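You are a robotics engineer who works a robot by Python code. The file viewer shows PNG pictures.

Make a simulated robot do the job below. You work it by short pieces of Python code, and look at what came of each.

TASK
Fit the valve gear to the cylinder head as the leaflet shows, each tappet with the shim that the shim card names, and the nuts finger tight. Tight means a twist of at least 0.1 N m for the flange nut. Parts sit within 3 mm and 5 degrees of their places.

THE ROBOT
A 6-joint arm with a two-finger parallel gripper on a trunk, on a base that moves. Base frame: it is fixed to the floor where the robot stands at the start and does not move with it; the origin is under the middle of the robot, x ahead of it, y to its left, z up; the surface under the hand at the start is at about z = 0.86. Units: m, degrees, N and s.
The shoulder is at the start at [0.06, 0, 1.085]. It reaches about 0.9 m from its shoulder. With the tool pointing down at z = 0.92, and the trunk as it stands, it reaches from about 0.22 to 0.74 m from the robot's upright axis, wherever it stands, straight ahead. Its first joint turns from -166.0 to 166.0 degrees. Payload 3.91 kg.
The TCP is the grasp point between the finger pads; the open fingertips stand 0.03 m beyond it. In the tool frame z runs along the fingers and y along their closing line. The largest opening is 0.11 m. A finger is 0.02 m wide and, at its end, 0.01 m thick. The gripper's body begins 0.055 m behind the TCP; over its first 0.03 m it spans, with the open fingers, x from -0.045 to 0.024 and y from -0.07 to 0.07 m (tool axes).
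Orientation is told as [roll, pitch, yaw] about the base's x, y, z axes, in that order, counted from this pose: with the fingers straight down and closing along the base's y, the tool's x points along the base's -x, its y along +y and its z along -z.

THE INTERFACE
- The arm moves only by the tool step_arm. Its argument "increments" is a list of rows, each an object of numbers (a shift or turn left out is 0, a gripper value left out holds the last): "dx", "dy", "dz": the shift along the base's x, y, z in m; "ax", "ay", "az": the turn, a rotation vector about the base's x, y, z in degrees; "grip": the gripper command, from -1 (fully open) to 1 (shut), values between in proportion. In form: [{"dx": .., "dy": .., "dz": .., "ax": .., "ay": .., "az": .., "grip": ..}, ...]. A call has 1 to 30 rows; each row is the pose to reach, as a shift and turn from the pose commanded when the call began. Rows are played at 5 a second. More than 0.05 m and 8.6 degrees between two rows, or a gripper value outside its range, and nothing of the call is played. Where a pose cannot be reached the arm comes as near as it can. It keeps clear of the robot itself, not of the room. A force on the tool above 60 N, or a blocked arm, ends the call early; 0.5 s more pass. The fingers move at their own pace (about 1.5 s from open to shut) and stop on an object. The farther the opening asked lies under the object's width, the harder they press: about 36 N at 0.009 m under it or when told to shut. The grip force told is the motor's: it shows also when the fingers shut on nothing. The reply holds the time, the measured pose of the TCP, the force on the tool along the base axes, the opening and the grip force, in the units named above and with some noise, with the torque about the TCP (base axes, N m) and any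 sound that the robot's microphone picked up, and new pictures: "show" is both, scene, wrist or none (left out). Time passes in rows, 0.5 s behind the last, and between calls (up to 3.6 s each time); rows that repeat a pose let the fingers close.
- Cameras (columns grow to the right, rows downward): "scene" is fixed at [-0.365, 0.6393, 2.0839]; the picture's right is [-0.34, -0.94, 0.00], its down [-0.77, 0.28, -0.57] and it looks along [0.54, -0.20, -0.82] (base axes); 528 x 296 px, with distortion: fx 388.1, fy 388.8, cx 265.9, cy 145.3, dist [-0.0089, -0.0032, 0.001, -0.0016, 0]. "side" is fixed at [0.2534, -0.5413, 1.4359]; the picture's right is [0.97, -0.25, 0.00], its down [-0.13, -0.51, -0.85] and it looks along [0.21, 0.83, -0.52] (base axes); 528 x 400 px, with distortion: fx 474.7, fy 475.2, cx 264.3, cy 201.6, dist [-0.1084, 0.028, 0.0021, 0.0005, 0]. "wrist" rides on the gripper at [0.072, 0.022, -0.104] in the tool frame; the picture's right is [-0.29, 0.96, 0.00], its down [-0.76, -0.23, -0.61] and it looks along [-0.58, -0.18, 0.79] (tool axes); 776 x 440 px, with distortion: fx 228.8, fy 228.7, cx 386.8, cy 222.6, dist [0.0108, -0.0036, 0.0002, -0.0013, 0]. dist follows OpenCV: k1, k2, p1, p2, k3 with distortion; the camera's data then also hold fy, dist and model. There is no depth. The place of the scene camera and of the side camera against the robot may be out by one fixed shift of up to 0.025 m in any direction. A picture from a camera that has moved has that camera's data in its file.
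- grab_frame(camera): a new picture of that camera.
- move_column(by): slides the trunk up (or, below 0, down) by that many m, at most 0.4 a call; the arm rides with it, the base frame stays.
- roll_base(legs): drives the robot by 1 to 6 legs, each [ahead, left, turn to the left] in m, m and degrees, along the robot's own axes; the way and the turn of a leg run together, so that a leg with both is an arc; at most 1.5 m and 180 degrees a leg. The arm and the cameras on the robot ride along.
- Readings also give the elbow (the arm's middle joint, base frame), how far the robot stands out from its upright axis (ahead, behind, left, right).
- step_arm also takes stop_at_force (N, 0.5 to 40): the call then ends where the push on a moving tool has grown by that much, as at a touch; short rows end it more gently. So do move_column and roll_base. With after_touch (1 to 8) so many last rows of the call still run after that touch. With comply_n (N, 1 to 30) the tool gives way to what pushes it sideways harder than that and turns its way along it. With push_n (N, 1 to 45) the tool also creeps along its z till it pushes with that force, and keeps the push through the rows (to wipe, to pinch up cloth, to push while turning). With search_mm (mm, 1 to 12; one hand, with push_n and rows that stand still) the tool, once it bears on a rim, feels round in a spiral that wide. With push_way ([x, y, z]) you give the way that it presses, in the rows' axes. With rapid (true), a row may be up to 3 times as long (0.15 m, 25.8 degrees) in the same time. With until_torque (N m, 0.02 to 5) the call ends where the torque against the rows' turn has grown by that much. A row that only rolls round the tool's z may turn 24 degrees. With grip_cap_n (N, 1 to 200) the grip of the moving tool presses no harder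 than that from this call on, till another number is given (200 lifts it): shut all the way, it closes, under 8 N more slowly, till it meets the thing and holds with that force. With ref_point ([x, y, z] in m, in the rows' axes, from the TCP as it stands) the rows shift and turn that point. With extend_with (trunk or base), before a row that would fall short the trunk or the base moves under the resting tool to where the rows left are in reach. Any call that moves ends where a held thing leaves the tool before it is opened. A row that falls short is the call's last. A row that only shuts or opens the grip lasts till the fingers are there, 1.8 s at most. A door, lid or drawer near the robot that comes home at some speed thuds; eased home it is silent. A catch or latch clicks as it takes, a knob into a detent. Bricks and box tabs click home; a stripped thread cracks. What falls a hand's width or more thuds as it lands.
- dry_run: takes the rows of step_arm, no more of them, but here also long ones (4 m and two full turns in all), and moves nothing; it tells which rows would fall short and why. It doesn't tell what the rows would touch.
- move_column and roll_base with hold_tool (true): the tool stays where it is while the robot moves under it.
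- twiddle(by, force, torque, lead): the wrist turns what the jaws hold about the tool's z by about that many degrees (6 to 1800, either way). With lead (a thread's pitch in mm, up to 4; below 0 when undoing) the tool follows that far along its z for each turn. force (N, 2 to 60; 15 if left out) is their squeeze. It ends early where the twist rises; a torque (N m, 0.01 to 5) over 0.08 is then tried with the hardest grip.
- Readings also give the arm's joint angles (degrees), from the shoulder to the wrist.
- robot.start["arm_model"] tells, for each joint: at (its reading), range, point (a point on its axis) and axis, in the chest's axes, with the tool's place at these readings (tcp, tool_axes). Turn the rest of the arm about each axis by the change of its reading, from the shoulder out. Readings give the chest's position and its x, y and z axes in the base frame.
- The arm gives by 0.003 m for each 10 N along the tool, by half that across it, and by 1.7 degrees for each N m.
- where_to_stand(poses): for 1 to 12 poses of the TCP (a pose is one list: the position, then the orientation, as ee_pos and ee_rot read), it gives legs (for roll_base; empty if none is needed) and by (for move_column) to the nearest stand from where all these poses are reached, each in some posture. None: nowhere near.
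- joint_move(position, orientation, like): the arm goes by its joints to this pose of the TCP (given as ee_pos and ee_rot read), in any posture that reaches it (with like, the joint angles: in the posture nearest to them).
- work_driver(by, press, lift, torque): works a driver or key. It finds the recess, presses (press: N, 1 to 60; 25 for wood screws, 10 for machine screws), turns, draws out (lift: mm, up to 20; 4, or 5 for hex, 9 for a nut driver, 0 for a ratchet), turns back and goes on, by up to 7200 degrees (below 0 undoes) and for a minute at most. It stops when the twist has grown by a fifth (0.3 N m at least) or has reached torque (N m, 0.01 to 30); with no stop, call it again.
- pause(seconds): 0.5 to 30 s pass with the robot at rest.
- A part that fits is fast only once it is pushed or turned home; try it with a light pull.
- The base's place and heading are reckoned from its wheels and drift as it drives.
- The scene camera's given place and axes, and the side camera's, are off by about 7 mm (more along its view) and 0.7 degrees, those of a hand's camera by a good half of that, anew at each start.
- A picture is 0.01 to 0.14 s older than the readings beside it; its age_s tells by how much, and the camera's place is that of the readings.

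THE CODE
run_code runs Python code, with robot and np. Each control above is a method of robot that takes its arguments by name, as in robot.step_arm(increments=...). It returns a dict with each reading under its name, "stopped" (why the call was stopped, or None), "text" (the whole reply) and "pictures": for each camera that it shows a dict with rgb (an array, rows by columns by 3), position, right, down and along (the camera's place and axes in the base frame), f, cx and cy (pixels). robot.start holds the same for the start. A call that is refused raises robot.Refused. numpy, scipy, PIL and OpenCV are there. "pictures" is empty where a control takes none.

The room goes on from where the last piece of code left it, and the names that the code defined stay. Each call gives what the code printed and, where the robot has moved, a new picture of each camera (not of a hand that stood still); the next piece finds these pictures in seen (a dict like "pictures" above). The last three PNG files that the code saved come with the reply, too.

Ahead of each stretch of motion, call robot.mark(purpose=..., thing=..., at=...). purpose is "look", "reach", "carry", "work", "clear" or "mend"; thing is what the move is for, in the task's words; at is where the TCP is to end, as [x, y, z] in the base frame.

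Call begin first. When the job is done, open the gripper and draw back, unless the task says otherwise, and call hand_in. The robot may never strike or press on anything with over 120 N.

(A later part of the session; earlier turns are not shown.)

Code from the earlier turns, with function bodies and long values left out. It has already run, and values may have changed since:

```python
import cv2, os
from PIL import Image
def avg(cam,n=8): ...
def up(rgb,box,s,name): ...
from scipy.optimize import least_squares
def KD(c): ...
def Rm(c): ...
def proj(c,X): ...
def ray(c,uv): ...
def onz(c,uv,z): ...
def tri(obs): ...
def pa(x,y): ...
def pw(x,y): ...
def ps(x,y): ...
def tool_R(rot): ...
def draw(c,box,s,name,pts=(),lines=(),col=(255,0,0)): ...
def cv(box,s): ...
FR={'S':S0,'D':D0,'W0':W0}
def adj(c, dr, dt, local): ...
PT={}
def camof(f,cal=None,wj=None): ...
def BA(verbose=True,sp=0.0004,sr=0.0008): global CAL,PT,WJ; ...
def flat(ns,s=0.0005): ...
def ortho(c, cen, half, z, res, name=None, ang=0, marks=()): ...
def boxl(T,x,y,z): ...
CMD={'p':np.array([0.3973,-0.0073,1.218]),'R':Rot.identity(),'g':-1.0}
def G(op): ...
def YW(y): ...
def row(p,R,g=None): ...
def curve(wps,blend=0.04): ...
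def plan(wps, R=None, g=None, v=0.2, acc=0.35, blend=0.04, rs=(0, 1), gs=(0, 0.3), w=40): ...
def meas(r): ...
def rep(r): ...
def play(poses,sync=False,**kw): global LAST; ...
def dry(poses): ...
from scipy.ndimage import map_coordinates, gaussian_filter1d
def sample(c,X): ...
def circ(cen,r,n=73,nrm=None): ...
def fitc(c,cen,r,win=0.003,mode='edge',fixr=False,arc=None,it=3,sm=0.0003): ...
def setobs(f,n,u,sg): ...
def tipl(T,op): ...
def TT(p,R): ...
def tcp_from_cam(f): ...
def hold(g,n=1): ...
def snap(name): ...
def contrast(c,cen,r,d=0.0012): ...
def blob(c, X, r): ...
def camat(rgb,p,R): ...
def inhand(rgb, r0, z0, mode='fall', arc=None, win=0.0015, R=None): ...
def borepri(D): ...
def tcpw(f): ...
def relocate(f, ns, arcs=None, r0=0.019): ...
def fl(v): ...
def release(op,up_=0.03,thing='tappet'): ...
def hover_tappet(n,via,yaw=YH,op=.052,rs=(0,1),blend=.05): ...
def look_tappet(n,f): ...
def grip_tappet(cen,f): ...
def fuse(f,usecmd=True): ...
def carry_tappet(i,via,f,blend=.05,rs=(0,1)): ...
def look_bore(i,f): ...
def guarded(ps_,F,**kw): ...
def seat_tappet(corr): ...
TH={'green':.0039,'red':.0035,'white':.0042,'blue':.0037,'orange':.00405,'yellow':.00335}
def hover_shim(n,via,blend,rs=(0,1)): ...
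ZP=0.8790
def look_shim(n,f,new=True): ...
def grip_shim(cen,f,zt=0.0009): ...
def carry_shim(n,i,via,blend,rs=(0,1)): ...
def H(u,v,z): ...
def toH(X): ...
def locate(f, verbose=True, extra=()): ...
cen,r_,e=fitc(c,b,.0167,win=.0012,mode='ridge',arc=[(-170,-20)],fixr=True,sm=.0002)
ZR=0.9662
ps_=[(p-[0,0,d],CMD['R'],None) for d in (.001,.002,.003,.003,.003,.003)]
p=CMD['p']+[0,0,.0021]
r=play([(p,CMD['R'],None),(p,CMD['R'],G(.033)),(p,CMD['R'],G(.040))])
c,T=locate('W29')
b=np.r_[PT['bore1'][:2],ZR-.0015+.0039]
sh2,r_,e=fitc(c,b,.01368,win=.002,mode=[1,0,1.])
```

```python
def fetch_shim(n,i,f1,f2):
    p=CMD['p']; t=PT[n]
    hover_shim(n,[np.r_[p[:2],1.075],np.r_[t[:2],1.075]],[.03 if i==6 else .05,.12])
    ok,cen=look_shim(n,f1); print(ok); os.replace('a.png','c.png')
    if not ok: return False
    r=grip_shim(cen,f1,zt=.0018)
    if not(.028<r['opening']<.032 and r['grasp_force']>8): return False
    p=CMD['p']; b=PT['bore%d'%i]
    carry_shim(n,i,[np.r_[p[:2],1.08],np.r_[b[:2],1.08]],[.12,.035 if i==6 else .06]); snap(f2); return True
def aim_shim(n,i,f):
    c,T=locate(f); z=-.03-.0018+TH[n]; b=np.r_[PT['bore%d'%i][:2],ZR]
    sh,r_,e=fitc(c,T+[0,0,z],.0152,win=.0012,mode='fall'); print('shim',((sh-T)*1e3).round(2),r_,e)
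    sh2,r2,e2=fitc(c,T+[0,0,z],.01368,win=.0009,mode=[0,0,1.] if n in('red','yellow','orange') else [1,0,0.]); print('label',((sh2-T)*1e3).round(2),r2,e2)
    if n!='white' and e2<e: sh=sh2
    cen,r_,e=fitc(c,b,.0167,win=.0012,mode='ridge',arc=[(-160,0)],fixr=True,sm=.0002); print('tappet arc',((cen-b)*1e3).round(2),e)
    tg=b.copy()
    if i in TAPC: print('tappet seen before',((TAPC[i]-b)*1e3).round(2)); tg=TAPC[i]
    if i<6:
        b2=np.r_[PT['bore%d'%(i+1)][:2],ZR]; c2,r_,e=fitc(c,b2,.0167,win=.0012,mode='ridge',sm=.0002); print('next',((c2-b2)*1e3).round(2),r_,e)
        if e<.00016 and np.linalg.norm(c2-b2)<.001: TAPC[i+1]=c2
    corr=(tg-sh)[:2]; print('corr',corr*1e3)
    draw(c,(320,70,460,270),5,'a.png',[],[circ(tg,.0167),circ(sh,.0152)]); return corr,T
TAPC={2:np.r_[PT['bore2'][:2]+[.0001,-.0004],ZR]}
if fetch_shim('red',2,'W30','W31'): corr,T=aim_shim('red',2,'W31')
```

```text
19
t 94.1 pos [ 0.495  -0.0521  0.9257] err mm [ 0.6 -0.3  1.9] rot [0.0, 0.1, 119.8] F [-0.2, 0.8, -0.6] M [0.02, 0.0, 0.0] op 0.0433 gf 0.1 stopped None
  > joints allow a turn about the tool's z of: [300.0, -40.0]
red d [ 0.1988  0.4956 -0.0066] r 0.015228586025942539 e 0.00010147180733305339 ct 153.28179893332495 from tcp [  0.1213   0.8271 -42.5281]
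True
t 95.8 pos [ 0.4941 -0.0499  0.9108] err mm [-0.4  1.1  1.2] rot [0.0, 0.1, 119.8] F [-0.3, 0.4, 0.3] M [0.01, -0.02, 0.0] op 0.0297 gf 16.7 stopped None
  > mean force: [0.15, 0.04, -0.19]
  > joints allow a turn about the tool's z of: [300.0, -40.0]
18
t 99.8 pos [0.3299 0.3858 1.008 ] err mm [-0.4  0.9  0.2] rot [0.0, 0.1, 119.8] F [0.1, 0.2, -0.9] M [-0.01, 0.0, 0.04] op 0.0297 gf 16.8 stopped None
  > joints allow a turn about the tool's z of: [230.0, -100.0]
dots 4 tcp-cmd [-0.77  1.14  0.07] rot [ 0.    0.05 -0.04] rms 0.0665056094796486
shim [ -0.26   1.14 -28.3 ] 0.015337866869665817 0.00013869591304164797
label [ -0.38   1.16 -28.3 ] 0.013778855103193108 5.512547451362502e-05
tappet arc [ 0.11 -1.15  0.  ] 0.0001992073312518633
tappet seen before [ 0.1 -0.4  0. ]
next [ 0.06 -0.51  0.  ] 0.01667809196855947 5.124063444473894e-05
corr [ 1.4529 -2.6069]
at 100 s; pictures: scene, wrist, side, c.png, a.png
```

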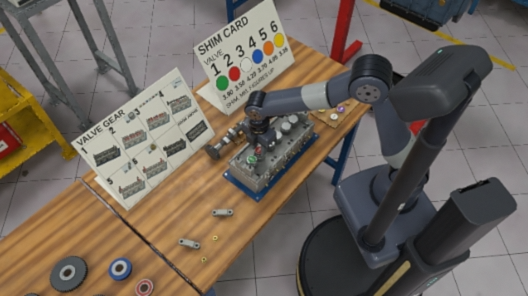

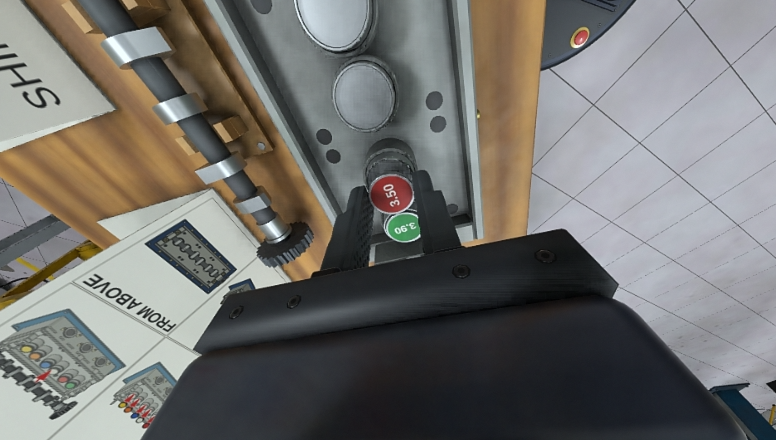

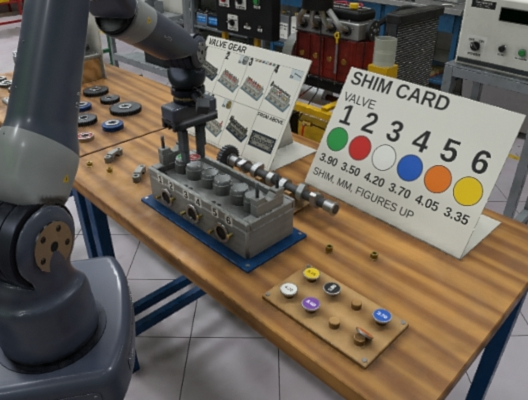

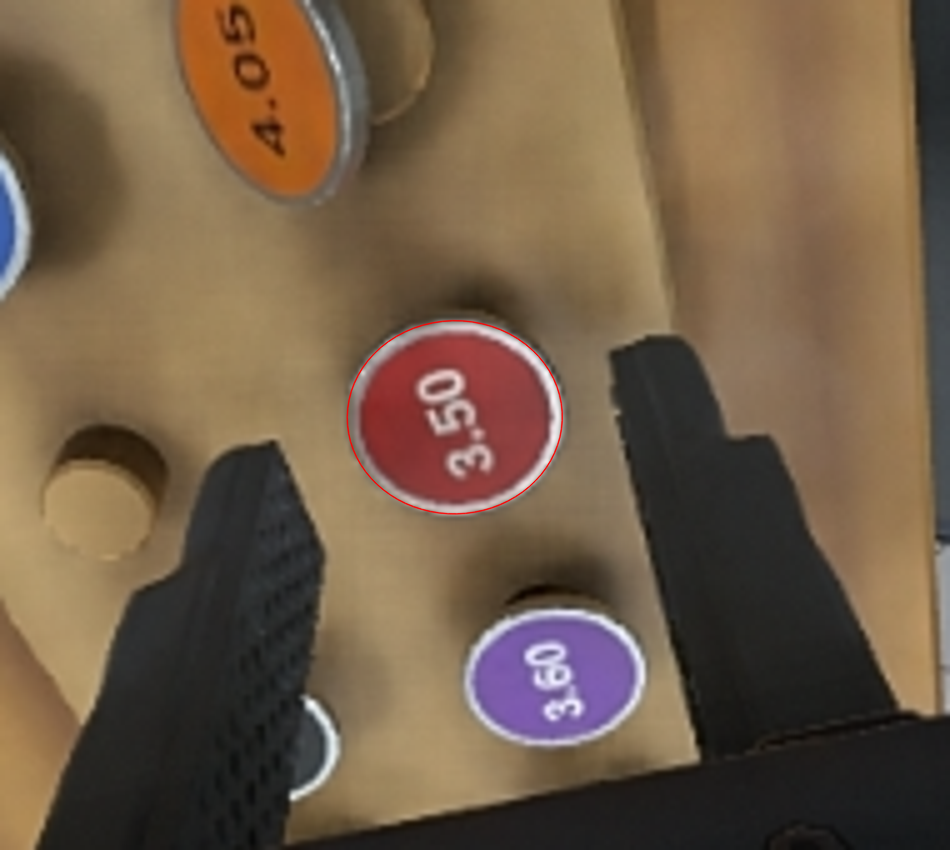

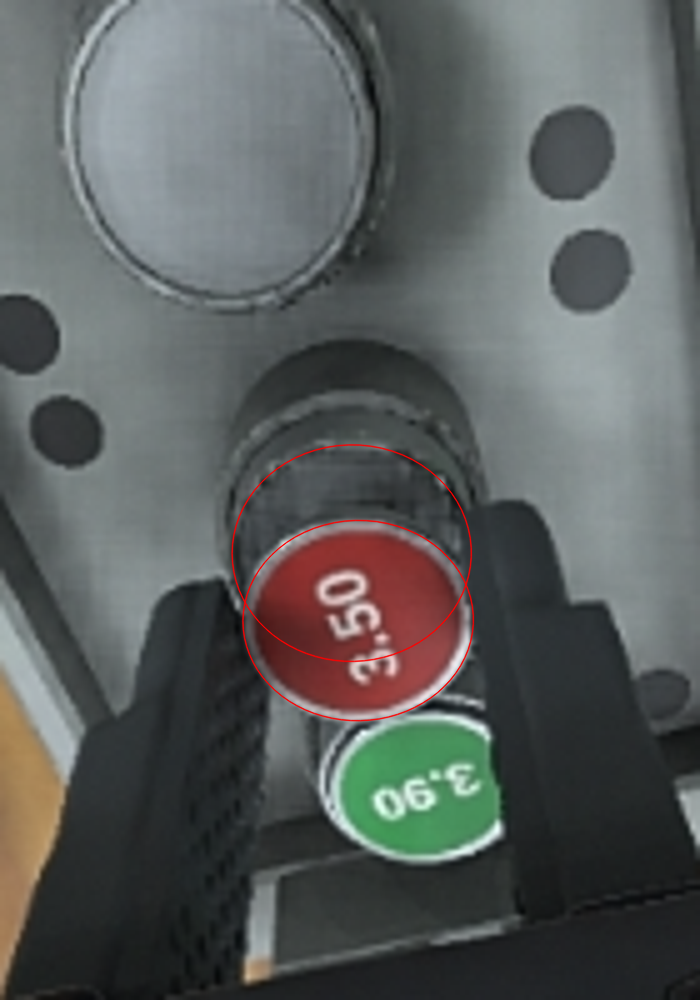

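```python
LM={'green':[1,0,1.],'red':[0,1,1.],'blue':[1,1,0.],'yellow':[-1,0,2.],'orange':[-1,0,2.]}
def shim_at(c,g,n):
    sh,r_,e=fitc(c,g,.01525,win=.0014,mode='fall'); est=[(sh,.01525/r_,e)]
    if n in LM:
        sh2,r2,e2=fitc(c,sh,.01368,win=.0008,mode=LM[n]); est.append((sh2,.013685/r2,e2))
    s=np.mean([q[1] for q in est]); best=min(est,key=lambda q:q[2])
    print('   scales',[round(q[1],4) for q in est],'e',[round(q[2]*1e3,2) for q in est])
    return c['position']+(best[0]-c['position'])*s
def aim_shim(n,i,f,IH=None):
    c,T=locate(f); b=np.r_[PT['bore%d'%i][:2],ZR]
    sh=shim_at(c,T+[0,0,-.0275],n); print('in hand',((sh-T)*1e3).round(2))
    tg=TAPC.get(i,b)
    if i<6 and i+1 not in TAPC:
        b2=np.r_[PT['bore%d'%(i+1)][:2],ZR]; c2,r_,e=fitc(c,b2,.0167,win=.0012,mode='ridge',sm=.0002); print('next',((c2-b2)*1e3).round(2),r_,e)
        if e<.00016 and np.linalg.norm(c2-b2)<.001: TAPC[i+1]=c2
    corr=(tg-sh)[:2]; print('corr',corr*1e3,'T',T)
    draw(c,(320,70,460,270),5,'a.png',[],[circ(tg,.0167),circ(sh,.0152)]); return corr,T
def lower_shim(corr,T):
    p=CMD['p']+np.r_[corr,0]; z=CMD['p'][2]+(0.9991-T[2])
    return play(plan([np.r_[p[:2],z+.004],np.r_[p[:2],z]],v=.03,acc=.1,blend=.003)+[(np.r_[p[:2],z],CMD['R'],None)])
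def drop_shim(n,i,f,corr=(0,0)):
    robot.mark(purpose='clear',thing=n+' shim',at=fl(CMD['p']))
    p=CMD['p']+np.r_[corr,-.0003]
    play([(p,CMD['R'],None),(p,CMD['R'],G(.033)),(p,CMD['R'],G(.040))])
    snap(f); c,T=locate(f); b=np.r_[PT['bore%d'%i][:2],ZR-.0015+TH[n]]
    sh=shim_at(c,b,n); print('seated, from nominal mm',((sh-b)*1e3).round(2)); up(c['rgb'],(330,130,460,250),7,'b.png'); return sh-b
corr,T=aim_shim('red',2,'W31')
lower_shim(corr,T); snap('W32'); corr,T=aim_shim('red',2,'W32')
if np.linalg.norm(corr)<.0009: drop_shim('red',2,'W33',corr*.7)
```

```text
dots 4 tcp-cmd [-0.77  1.14  0.07] rot [ 0.    0.05 -0.04] rms 0.0665056094796486
   scales [np.float64(1.0008), np.float64(0.9992)] e [np.float64(0.13), np.float64(0.05)]
in hand [ -0.26   0.71 -27.5 ]
corr [ 1.3324 -2.1524] T [0.3296 0.386  1.0079]
t 100.9 pos [0.3315 0.3838 0.9995] err mm [-0.2  1.1  0.5] rot [0.0, 0.1, 119.8] F [0.7, -0.9, 0.2] M [-0.01, -0.02, -0.02] op 0.0297 gf 17.0 stopped None
  > joints allow a turn about the tool's z of: [230.0, -100.0]
dots 4 tcp-cmd [-0.7   0.49  0.47] rot [-0.01  0.04 -0.02] rms 0.0416946470087633
   scales [np.float64(0.9972), np.float64(0.9993)] e [np.float64(0.15), np.float64(0.05)]
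in hand [ -0.23   0.56 -27.27]
corr [-0.1095  0.8001] T [0.331  0.3832 0.9995]
t 101.8 pos [0.3315 0.384  0.9996] err mm [-0.1  0.7  0.9] rot [0.3, 0.3, 120.0] F [-0.1, -0.9, 0.8] M [0.02, -0.01, 0.0] op 0.0398 gf 0.0 stopped None
  > mean force: [-0.28, -0.13, 0.54]
  > joints allow a turn about the tool's z of: [230.0, -100.0]
dots 4 tcp-cmd [-0.55  0.22  0.91] rot [-0.01  0.04 -0.07] rms 0.042213599848578816
   scales [np.float64(0.9653), np.float64(1.002)] e [np.float64(0.22), np.float64(0.06)]
seated, from nominal mm [ 0.65 -1.26  2.2 ]
at 102 s; pictures: scene, wrist, side, a.png, b.png
```

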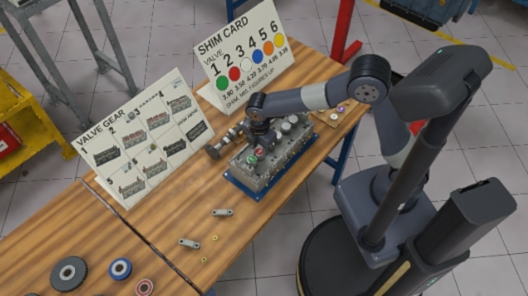

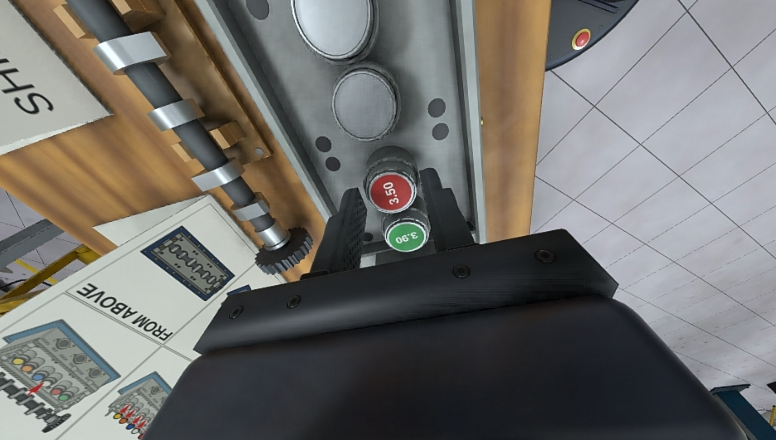

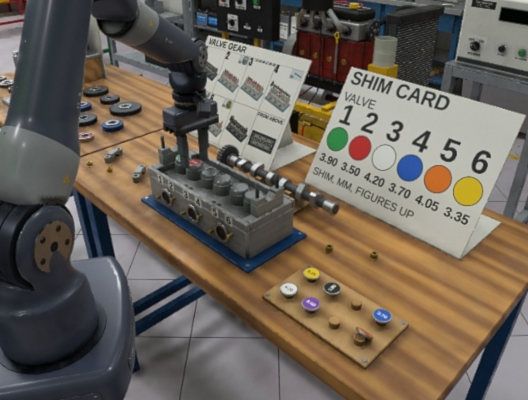

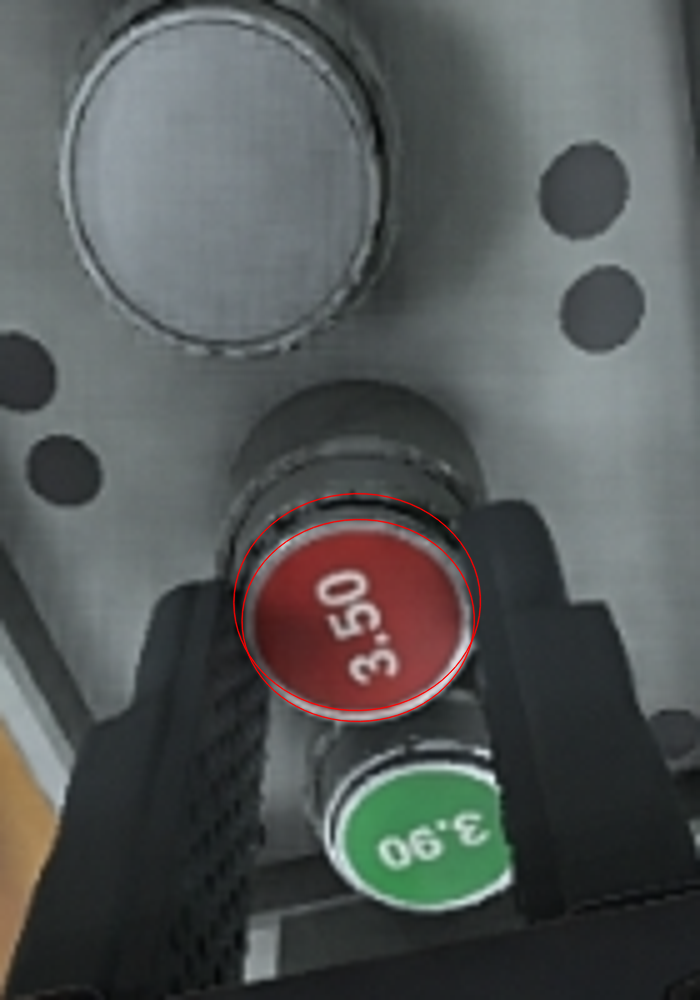

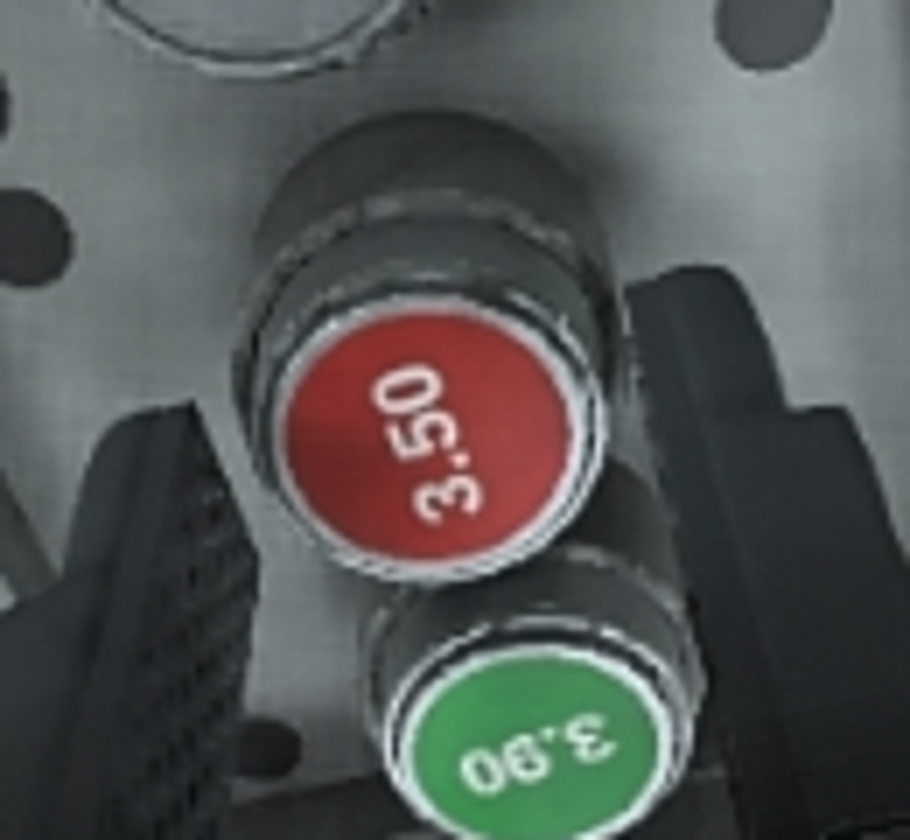

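```python
def edgepts(c,cen,r,nrm,mode,win,arc=None,sm=.0003):
    e1=np.cross([0,1.,0],nrm); e1/=np.linalg.norm(e1); e2=np.cross(nrm,e1)
    t=np.radians(np.arange(0,360,4.) if arc is None else np.concatenate([np.arange(a,b,3.) for a,b in arc])); E=np.cos(t)[:,None]*e1+np.sin(t)[:,None]*e2
    st=.00005; rr=np.arange(-win-.001,win+.001,st)+r; I=sample(c,cen+E[:,None,:]*rr[None,:,None]); dI=gaussian_filter1d(I,sm/st,axis=1,order=1)
    g=-dI.mean(2) if isinstance(mode,str) else dI@np.array(mode,float); g[:,np.abs(rr-r)>win]=-1e9; j=g.argmax(1); k=g.max(1)>.35*np.median(g.max(1))
    return ray(c,proj(c,cen+E*rr[j][:,None]))[k]
def disc5(cams,cen,nrm,mode,r=.013685,win=.0012,arcs=None,it=3):
    cen=np.array(cen,float); nrm=np.array(nrm,float)/np.linalg.norm(nrm)
    for k in range(it):
        D=[edgepts(c,cen,r,nrm,mode,win if k==0 else .0007,arcs[j] if arcs else None) for j,c in enumerate(cams)]
        def res(x):
            n=np.r_[x[3:5],1.]; n/=np.linalg.norm(n); o=[]
            for c,d in zip(cams,D):
                t=((x[:3]-c['position'])@n)/(d@n); o.append(np.linalg.norm(c['position']+d*t[:,None]-x[:3],axis=1)-r)
            return np.concatenate(o)
        s=least_squares(res,np.r_[cen,nrm[:2]/nrm[2]],loss='cauchy',f_scale=.00015,x_scale=[.001]*3+[.02]*2); cen=s.x[:3]; nrm=np.r_[s.x[3:5],1.]; nrm/=np.linalg.norm(nrm)
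    return cen,nrm,np.median(np.abs(s.fun))
def check_shim(n,i,fs,arcs=None):
    b=np.r_[PT['bore%d'%i][:2],ZR-.0015+TH[n]]
    cen,nrm,e=disc5([locate(f,False)[0] for f in fs],b,[0,0,1],LM.get(n,'fall'),r=.013685 if n in LM else .01525,arcs=arcs)
    print(n,'from nominal mm',((cen-b)*1e3).round(2),'tilt',np.degrees(np.arccos(nrm[2])).round(1),'e',round(e*1e3,2)); return cen-b,np.degrees(np.arccos(nrm[2]))
check_shim('red',2,['W33']); check_shim('green',1,['W29']); check_shim('green',1,['W29','W33'])
def drop_shim(n,i,f,corr=(0,0)):
    robot.mark(purpose='clear',thing=n+' shim',at=fl(CMD['p']))
    p=CMD['p']+np.r_[corr,-.0003]
    play([(p,CMD['R'],None),(p,CMD['R'],G(.033)),(p,CMD['R'],G(.040))])
    c=snap(f); up(c['rgb'],(330,130,460,250),7,'b.png'); return check_shim(n,i,[f])
def place_shim(n,i,f0,f1,f2):
    corr,T=aim_shim(n,i,f0)
    if np.linalg.norm(corr)>.004: return None
    lower_shim(corr*.85,T); snap(f1); corr,T=aim_shim(n,i,f1)
    if np.linalg.norm(corr)<.0012: return drop_shim(n,i,f2,corr*.8)
if fetch_shim('white',3,'W34','W35'): print(place_shim('white',3,'W35','W36','W37'))
```

```text
red from nominal mm [ 0.33  0.01 -0.05] tilt 0.3 e 0.06
green from nominal mm [ 0.07 -0.33  0.23] tilt 0.4 e 0.09
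green from nominal mm [-0.04 -0.11 -0.2 ] tilt 0.6 e 0.1
16
t 105.5 pos [0.4407 0.0339 0.9256] err mm [-1.  -0.4  1.8] rot [0.2, 0.3, 120.0] F [-0.4, -0.4, 0.5] M [0.01, 0.0, 0.03] op 0.0428 gf 0.0 stopped None
  > joints allow a turn about the tool's z of: [280.0, -50.0]
white d [1.0809 0.4173 0.0194] r 0.015246825767664356 e 0.00011970539916912616 ct 138.74091680834616 from tcp [  1.4208   0.5559 -41.7546]
True
t 107.2 pos [0.4425 0.0348 0.9105] err mm [-0.7 -0.   0.9] rot [0.3, 0.3, 120.0] F [-0.8, -0.9, -0.5] M [-0.05, 0.02, 0.03] op 0.0298 gf 17.1 stopped None
  > mean force: [0.0, -0.06, -0.11]
  > joints allow a turn about the tool's z of: [280.0, -50.0]
15
t 110.6 pos [0.3579 0.3397 1.0103] err mm [0.9 0.9 2.5] rot [0.1, 0.2, 119.8] F [1.1, 0.1, -0.9] M [-0.01, -0.01, 0.0] op 0.0298 gf 18.1 stopped None
  > joints allow a turn about the tool's z of: [240.0, -100.0]
dots 6 tcp-cmd [-0.38  0.54  1.17] rot [ 0.03  0.06 -0.03] rms 0.05086136384643771
   scales [np.float64(0.9981)] e [np.float64(0.16)]
in hand [ -0.1    0.63 -27.25]
next [ 0.02 -0.46  0.  ] 0.016725383220484693 5.0453758689119124e-05
corr [ 0.7436 -1.5859] T [0.3566 0.3394 1.009 ]
t 111.7 pos [0.3579 0.338  0.9985] err mm [0.2 0.5 0.6] rot [0.1, 0.2, 119.8] F [-0.1, 0.3, 0.2] M [-0.03, -0.01, 0.0] op 0.0298 gf 17.9 stopped None
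  > joints allow a turn about the tool's z of: [240.0, -100.0]
dots 5 tcp-cmd [-0.3   0.32  0.69] rot [ 0.01  0.04 -0.04] rms 0.03388471947651993
   scales [np.float64(0.9978)] e [np.float64(0.15)]
in hand [ -0.12   0.57 -27.21]
corr [0.0514 0.0365] T [0.3574 0.3378 0.9986]
t 112.6 pos [0.3565 0.3384 0.998 ] err mm [-1.2  0.9  0.4] rot [0.2, 0.2, 119.8] F [-0.4, 1.1, 0.1] M [-0.03, -0.01, 0.01] op 0.0403 gf 0.0 stopped None
  > mean force: [0.09, 0.21, 0.59]
  > joints allow a turn about the tool's z of: [240.0, -100.0]
white from nominal mm [-0.95 -0.19 -1.13] tilt 3.6 e 0.11
(array([-0.0009, -0.0002, -0.0011]), np.float64(3.573391094817381))
at 113 s; pictures: scene, wrist, side, c.png, a.png, b.png
```

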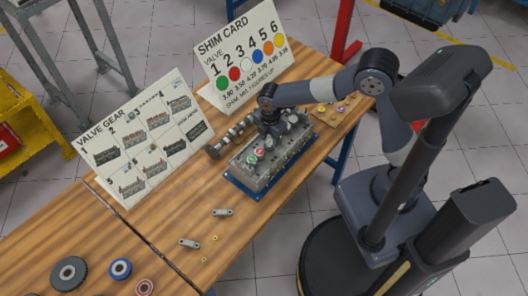

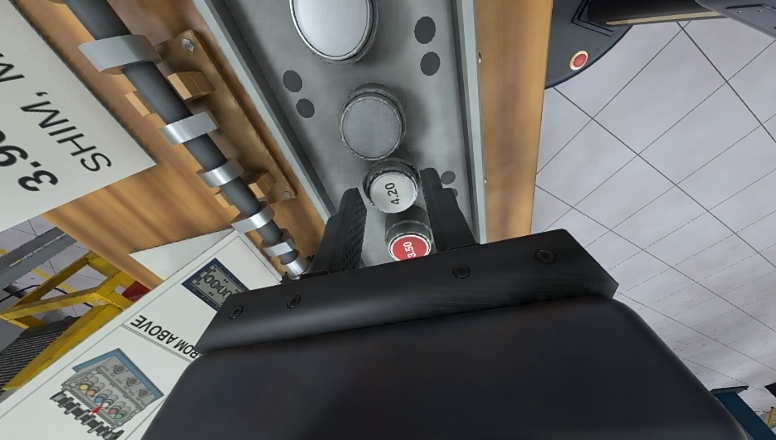

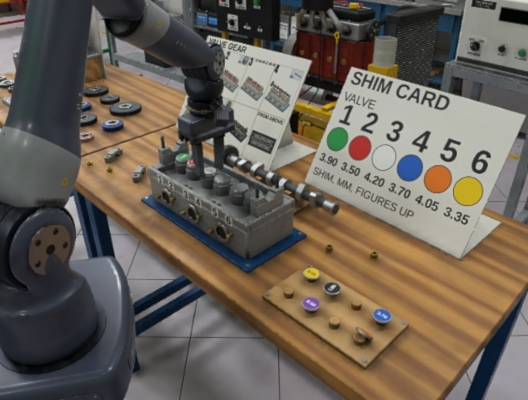

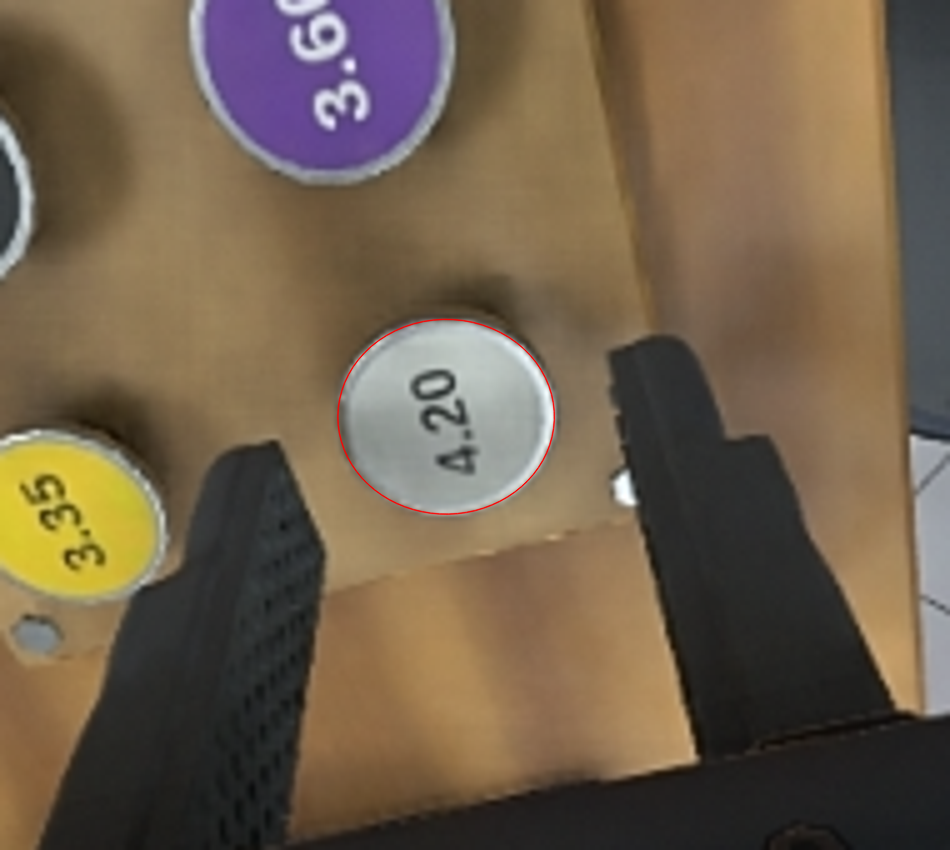

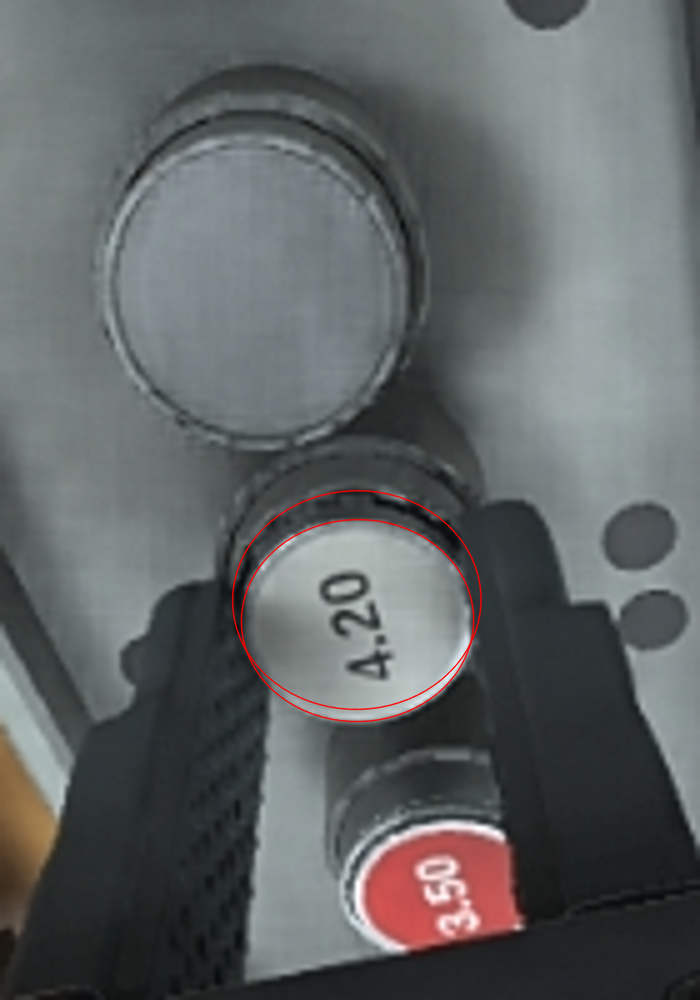

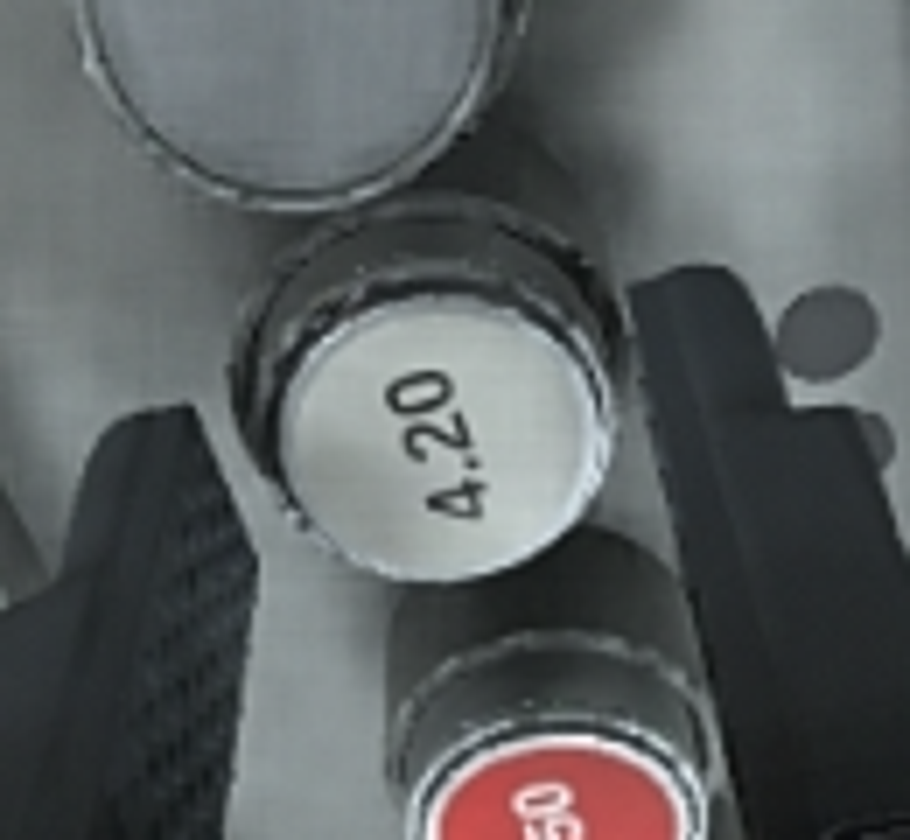

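```python
LM['white']=[-1,0,1.]
c36,T36=locate('W36'); c37,T37=locate('W37')
b=np.r_[PT['bore3'][:2],ZR-.0015+TH['white']]
for c,g in ((c36,T36+[0,0,-.0273]),(c37,b)):
    for mode,r0 in (([-1,0,1.],.013685),('fall',.01525)):
        cen,nrm,e=disc5([c],g,[0,0,1],mode,r=r0,win=.0012); print(mode,((cen-b)*1e3).round(2),nrm.round(3),round(e*1e3,2))
# figures: align the released picture to the held one
g=T36+[-.0001,.0006,-.0273]
A=ortho(c36,g,.02,g[2],.00005,ang=120.2); Bm=ortho(c37,b,.02,b[2],.00005,ang=120.2)
def hp(im):
    x=im.astype(np.float32).mean(2); return x/cv2.GaussianBlur(x,(0,0),40)
m=np.zeros(A.shape[:2],np.uint8); cv2.circle(m,(400,400),235,255,-1)
Wm=np.eye(2,3,dtype=np.float32); cc,Wm=cv2.findTransformECC(hp(A),hp(Bm),Wm,cv2.MOTION_AFFINE,(3,200,1e-7),m,5); print(cc,Wm,(Wm@[400,400,1]-400)*.05)
C=ortho(c37,b,.02,ZR,.00005,ang=120.2); cv2.circle(C,(400,400),334,(255,0,0),1)
Image.fromarray(np.hstack([A,Bm])).save('a.png'); Image.fromarray(C).save('b.png')
```

```text
dots 5 tcp-cmd [-0.3   0.32  0.69] rot [ 0.01  0.04 -0.04] rms 0.03388471947651993
dots 4 tcp-cmd [-0.34  0.45  0.23] rot [ 0.    0.03 -0.05] rms 0.04630607104282936
[-1, 0, 1.0] [-0.16  0.13  1.16] [-0.018  0.011  1.   ] 0.15
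fall [-0.14  0.06  1.27] [ 0.039 -0.017  0.999] 0.11
[-1, 0, 1.0] [-1.36  0.91 -3.2 ] [0.006 0.011 1.   ] 0.12
fall [-0.95 -0.19 -1.13] [ 0.056 -0.027  0.998] 0.11
0.9619375103593584 [[  0.9942   0.022  -27.1268]
 [ -0.0308   0.9901  23.3462]] [-1.0324  0.3539]
at 113 s; pictures: a.png, b.png
```

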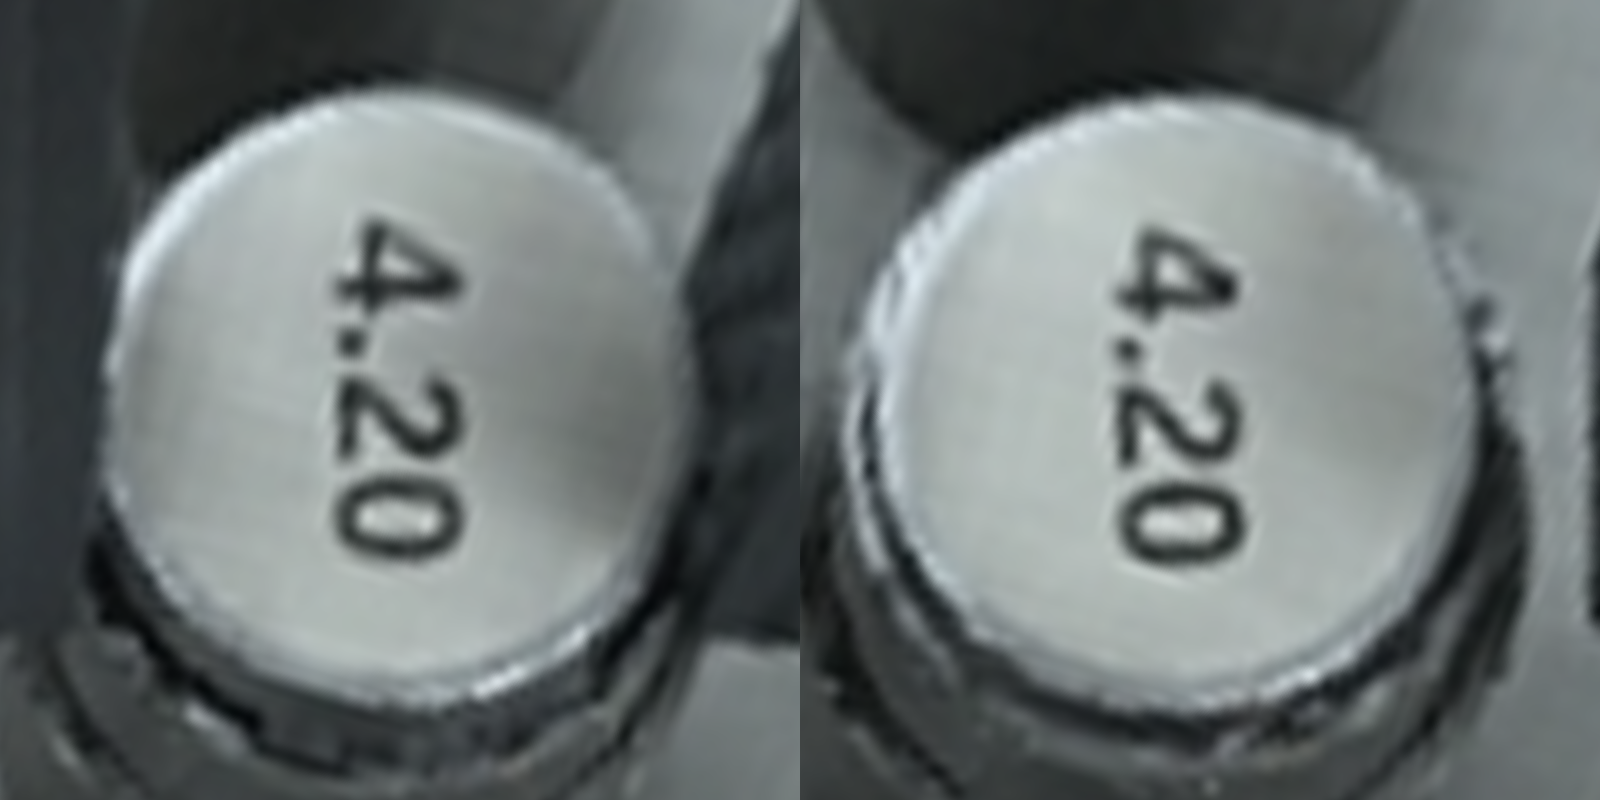

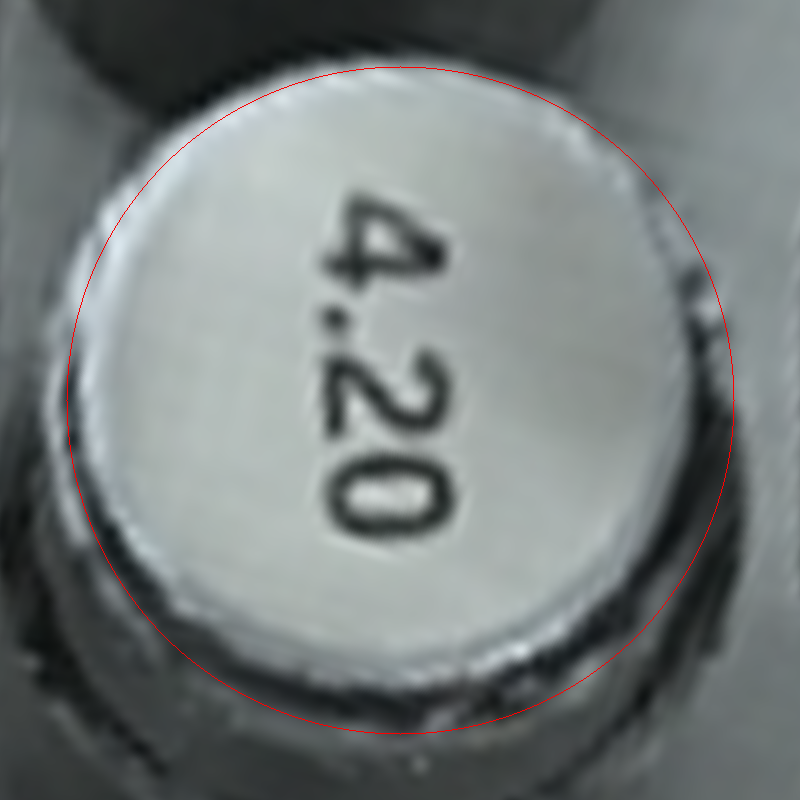

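```python
del LM['white']
def lower_shim(corr,T):
    p=CMD['p']+np.r_[corr,0]; z=CMD['p'][2]+(0.9995-T[2])
    return play(plan([np.r_[p[:2],z+.004],np.r_[p[:2],z]],v=.03,acc=.1,blend=.003)+[(np.r_[p[:2],z],CMD['R'],None)])
if fetch_shim('blue',4,'W38','W39'): print(place_shim('blue',4,'W39','W40','W41'))
up(FR['W41']['rgb'],(330,130,460,270),7,'b.png')
```

```text
18
t 117.3 pos [ 0.5686 -0.0654  0.926 ] err mm [-0.4 -0.2  2.2] rot [0.2, 0.1, 119.7] F [0.1, -0.4, -0.2] M [-0.01, -0.04, 0.0] op 0.0426 gf 0.1 stopped None
  > joints allow a turn about the tool's z of: [300.0, -40.0]
blue d [0.617  0.3716 0.0091] r 0.015142336384043425 e 0.00010187553528060844 ct 141.0587563886303 from tcp [  0.8436   0.6508 -42.3258]
True
t 118.9 pos [ 0.5703 -0.0643  0.9097] err mm [0.5 0.3 0.1] rot [0.2, 0.0, 119.7] F [-0.2, -0.3, -0.1] M [0.0, -0.01, -0.02] op 0.0297 gf 17.8 stopped None
  > mean force: [-0.02, 0.09, 0.13]
  > joints allow a turn about the tool's z of: [300.0, -40.0]
17
t 123.3 pos [0.3782 0.3039 1.0088] err mm [0.6 0.5 1. ] rot [0.2, 0.1, 119.7] F [0.0, 1.3, -0.1] M [0.0, -0.01, 0.02] op 0.0297 gf 18.8 stopped None
  > joints allow a turn about the tool's z of: [240.0, -90.0]
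dots 4 tcp-cmd [-0.76  0.63  0.2 ] rot [0.   0.05 0.  ] rms 0.06643198201251567
   scales [np.float64(0.9999), np.float64(1.0017)] e [np.float64(0.17), np.float64(0.05)]
in hand [  0.45  -0.68 -27.6 ]
next [-0.47  0.42  0.  ] 0.01668471501525724 4.858624799210752e-05
corr [ 0.5296 -0.3164] T [0.3769 0.304  1.008 ]
t 124.3 pos [0.3781 0.3041 1.0009] err mm [0.  1.  1.6] rot [0.3, 0.1, 119.7] F [-0.3, -0.5, -0.3] M [0.04, 0.0, -0.01] op 0.0297 gf 18.6 stopped None
  > joints allow a turn about the tool's z of: [240.0, -90.0]
dots 4 tcp-cmd [-0.67  0.21  0.5 ] rot [-0.02  0.04 -0.01] rms 0.03368670008146718
   scales [np.float64(1.0005), np.float64(1.0016)] e [np.float64(0.15), np.float64(0.05)]
in hand [  0.44  -0.67 -27.63]
corr [0.0084 0.3641] T [0.3774 0.3033 0.9998]
t 125.2 pos [0.3782 0.3044 1.001 ] err mm [0.1 1.  2. ] rot [0.3, 0.2, 119.7] F [0.0, -0.6, 0.1] M [0.01, 0.0, -0.01] op 0.0402 gf 0.1 stopped None
  > mean force: [0.2, -0.16, 0.14]
  > joints allow a turn about the tool's z of: [240.0, -90.0]
blue from nominal mm [-0.66 -0.55 -0.13] tilt 0.3 e 0.08
(array([-0.0007, -0.0005, -0.0001]), np.float64(0.27268227513043725))
at 125 s; pictures: scene, wrist, side, c.png, a.png, b.png
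```

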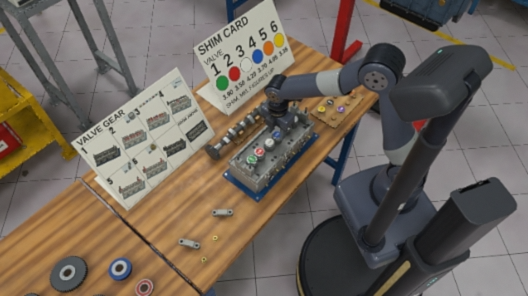

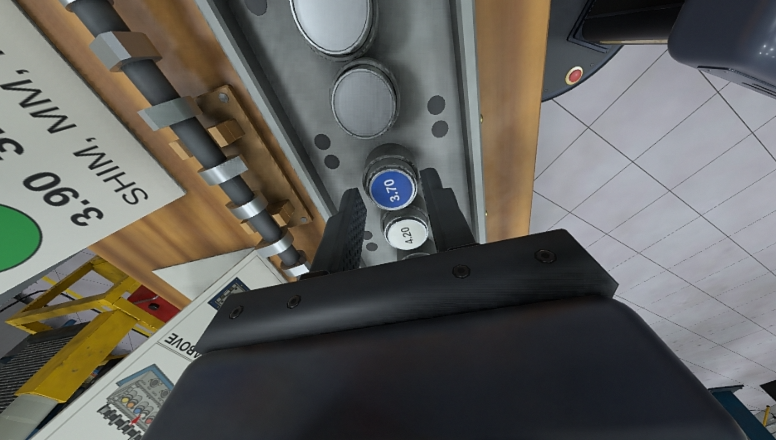

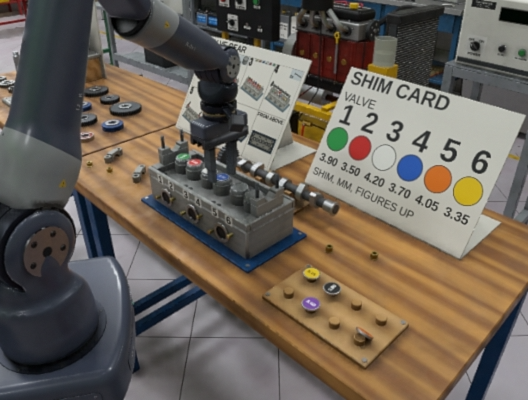

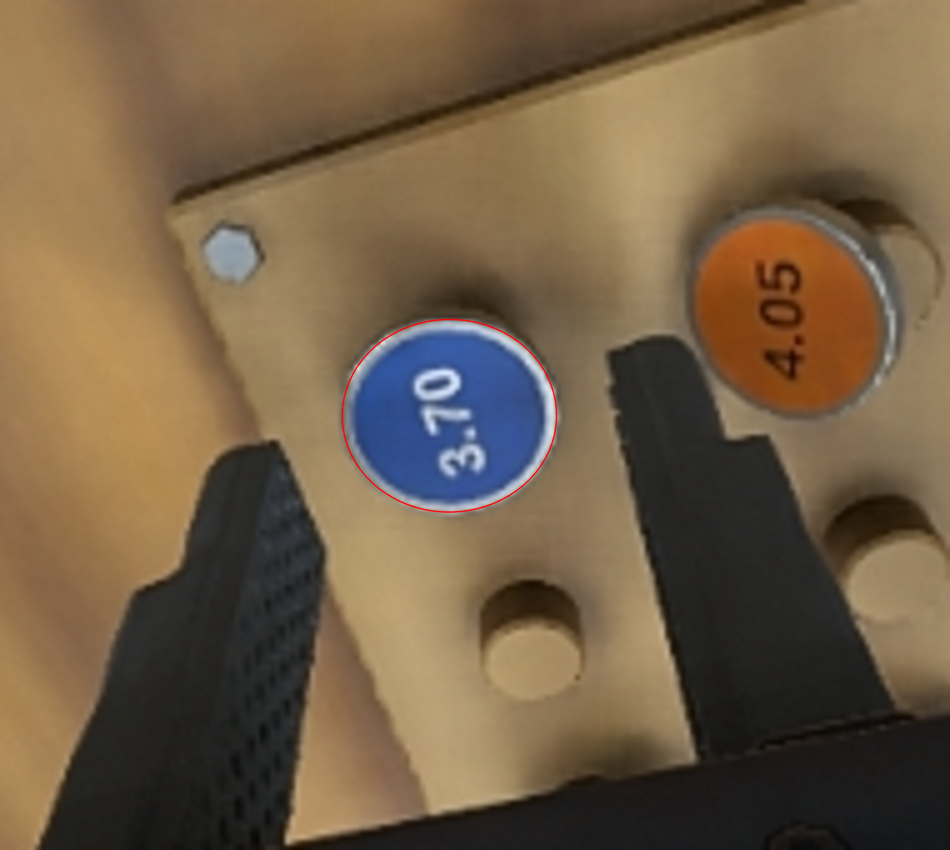

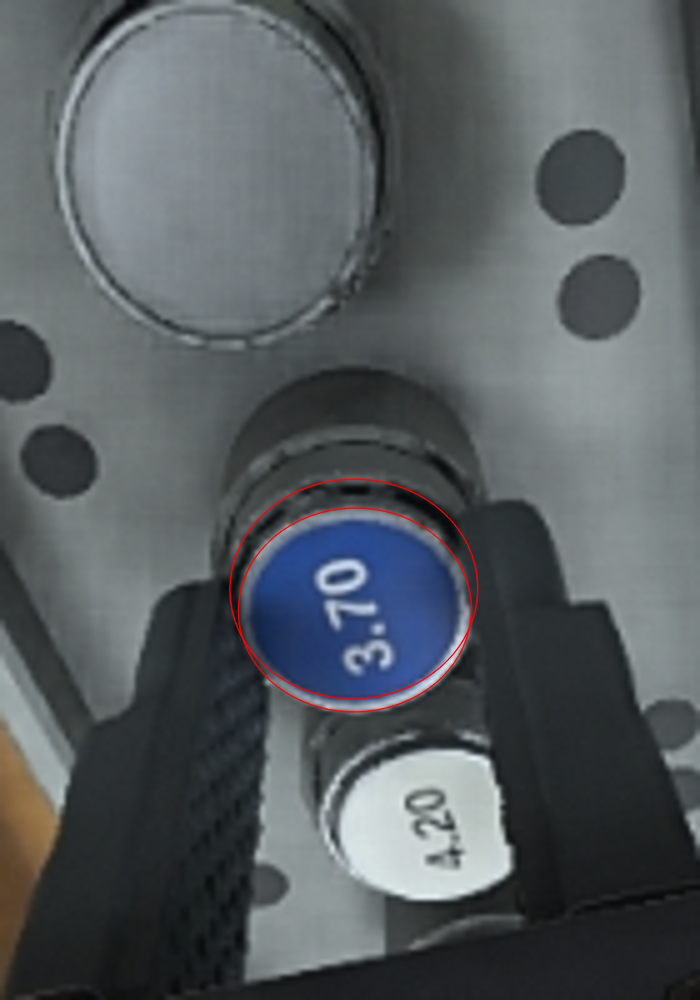

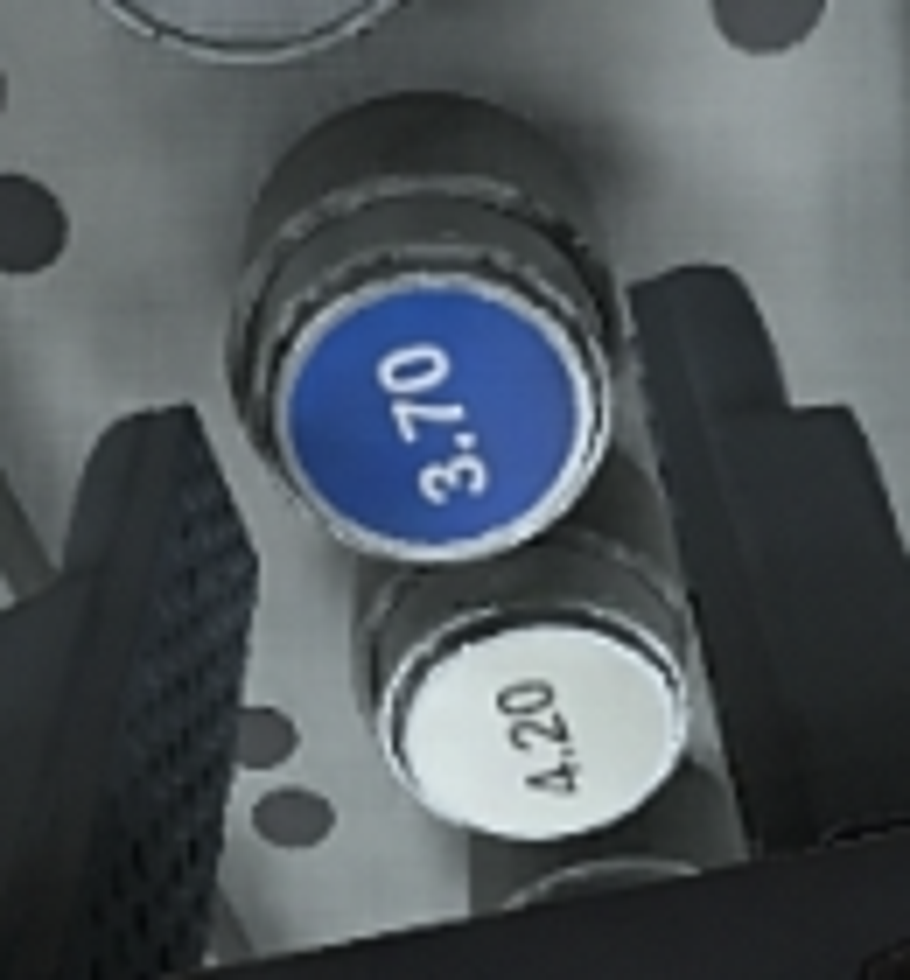

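```python
q=cv((300,100),5)
X,e=tri([(camof('W24'),cv((290,0),3.5)(545,297)),(camof('W38'),q(787,314)),(camof('W1'),cv((310,40),4.5)(1040,316)),(camof('W3'),cv((250,40),3)(1133,328))]); print(X,e)
n0=np.r_[np.cos(np.radians(30))*.7,np.sin(np.radians(30))*.7,.7]
fs=['W1','W3','W4','W24','W25','W38']
oc,on,e=disc5([camof(f) for f in fs],X,n0,[-1,0,1.5],win=.002,it=4); print(oc,on,e,'tilt',np.degrees(np.arccos(on[2])),'az',np.degrees(np.arctan2(on[1],on[0])))
for f in fs:
    c_,n_,e=disc5([camof(f)],oc,on,[-1,0,1.5],win=.001); print(f,((c_-oc)*1e3).round(1),np.degrees(np.arccos(n_[2])).round(1),np.degrees(np.arctan2(n_[1],n_[0])).round(1),round(e*1e3,2))
L=[circ(oc,.01525,nrm=on),circ(oc-on*.00405,.01525,nrm=on)]
print('lowest',L[1][:,2].min())
post=np.r_[PT['red'][:2]+PT['blue'][:2]-PT['green'][:2],ZP]; L+=[circ(post,.008),circ(post-[0,0,.012],.008)]; print(post)
draw(camof('W38'),(410,110,520,200),9,'a.png',[],L)
FR['Dn2']=robot.grab_frame(camera='side')['pictures']['side']; draw(camof('Dn2'),(330,305,400,365),14,'b.png',[],L)
```

```text
[ 0.5286 -0.0903  0.8814] [array([-1. ,  0.2]), array([ 1. , -0.1]), array([-0.2, -0.2]), array([0. , 0.2])]
[ 0.5283 -0.0894  0.8802] [0.613  0.2907 0.7346] 0.00010009185649307011 tilt 42.724893016167115 az 25.372186965479106
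W1 [-1.  -0.  -1.2] 41.0 27.2 0.1
W3 [ 0.1 -0.   0.1] 42.5 25.3 0.04
W4 [ 0.2 -0.   0.1] 42.4 25.1 0.04
W24 [-0.   0.  -0.3] 42.7 25.1 0.05
W25 [-0.5  0.4 -0.5] 42.4 25.2 0.05
W38 [ 0.   0.9 -1.3] 40.8 25.8 0.11
lowest 0.8668945637653555
[ 0.5211 -0.0918  0.879 ]
at 125 s; pictures: a.png, b.png
```

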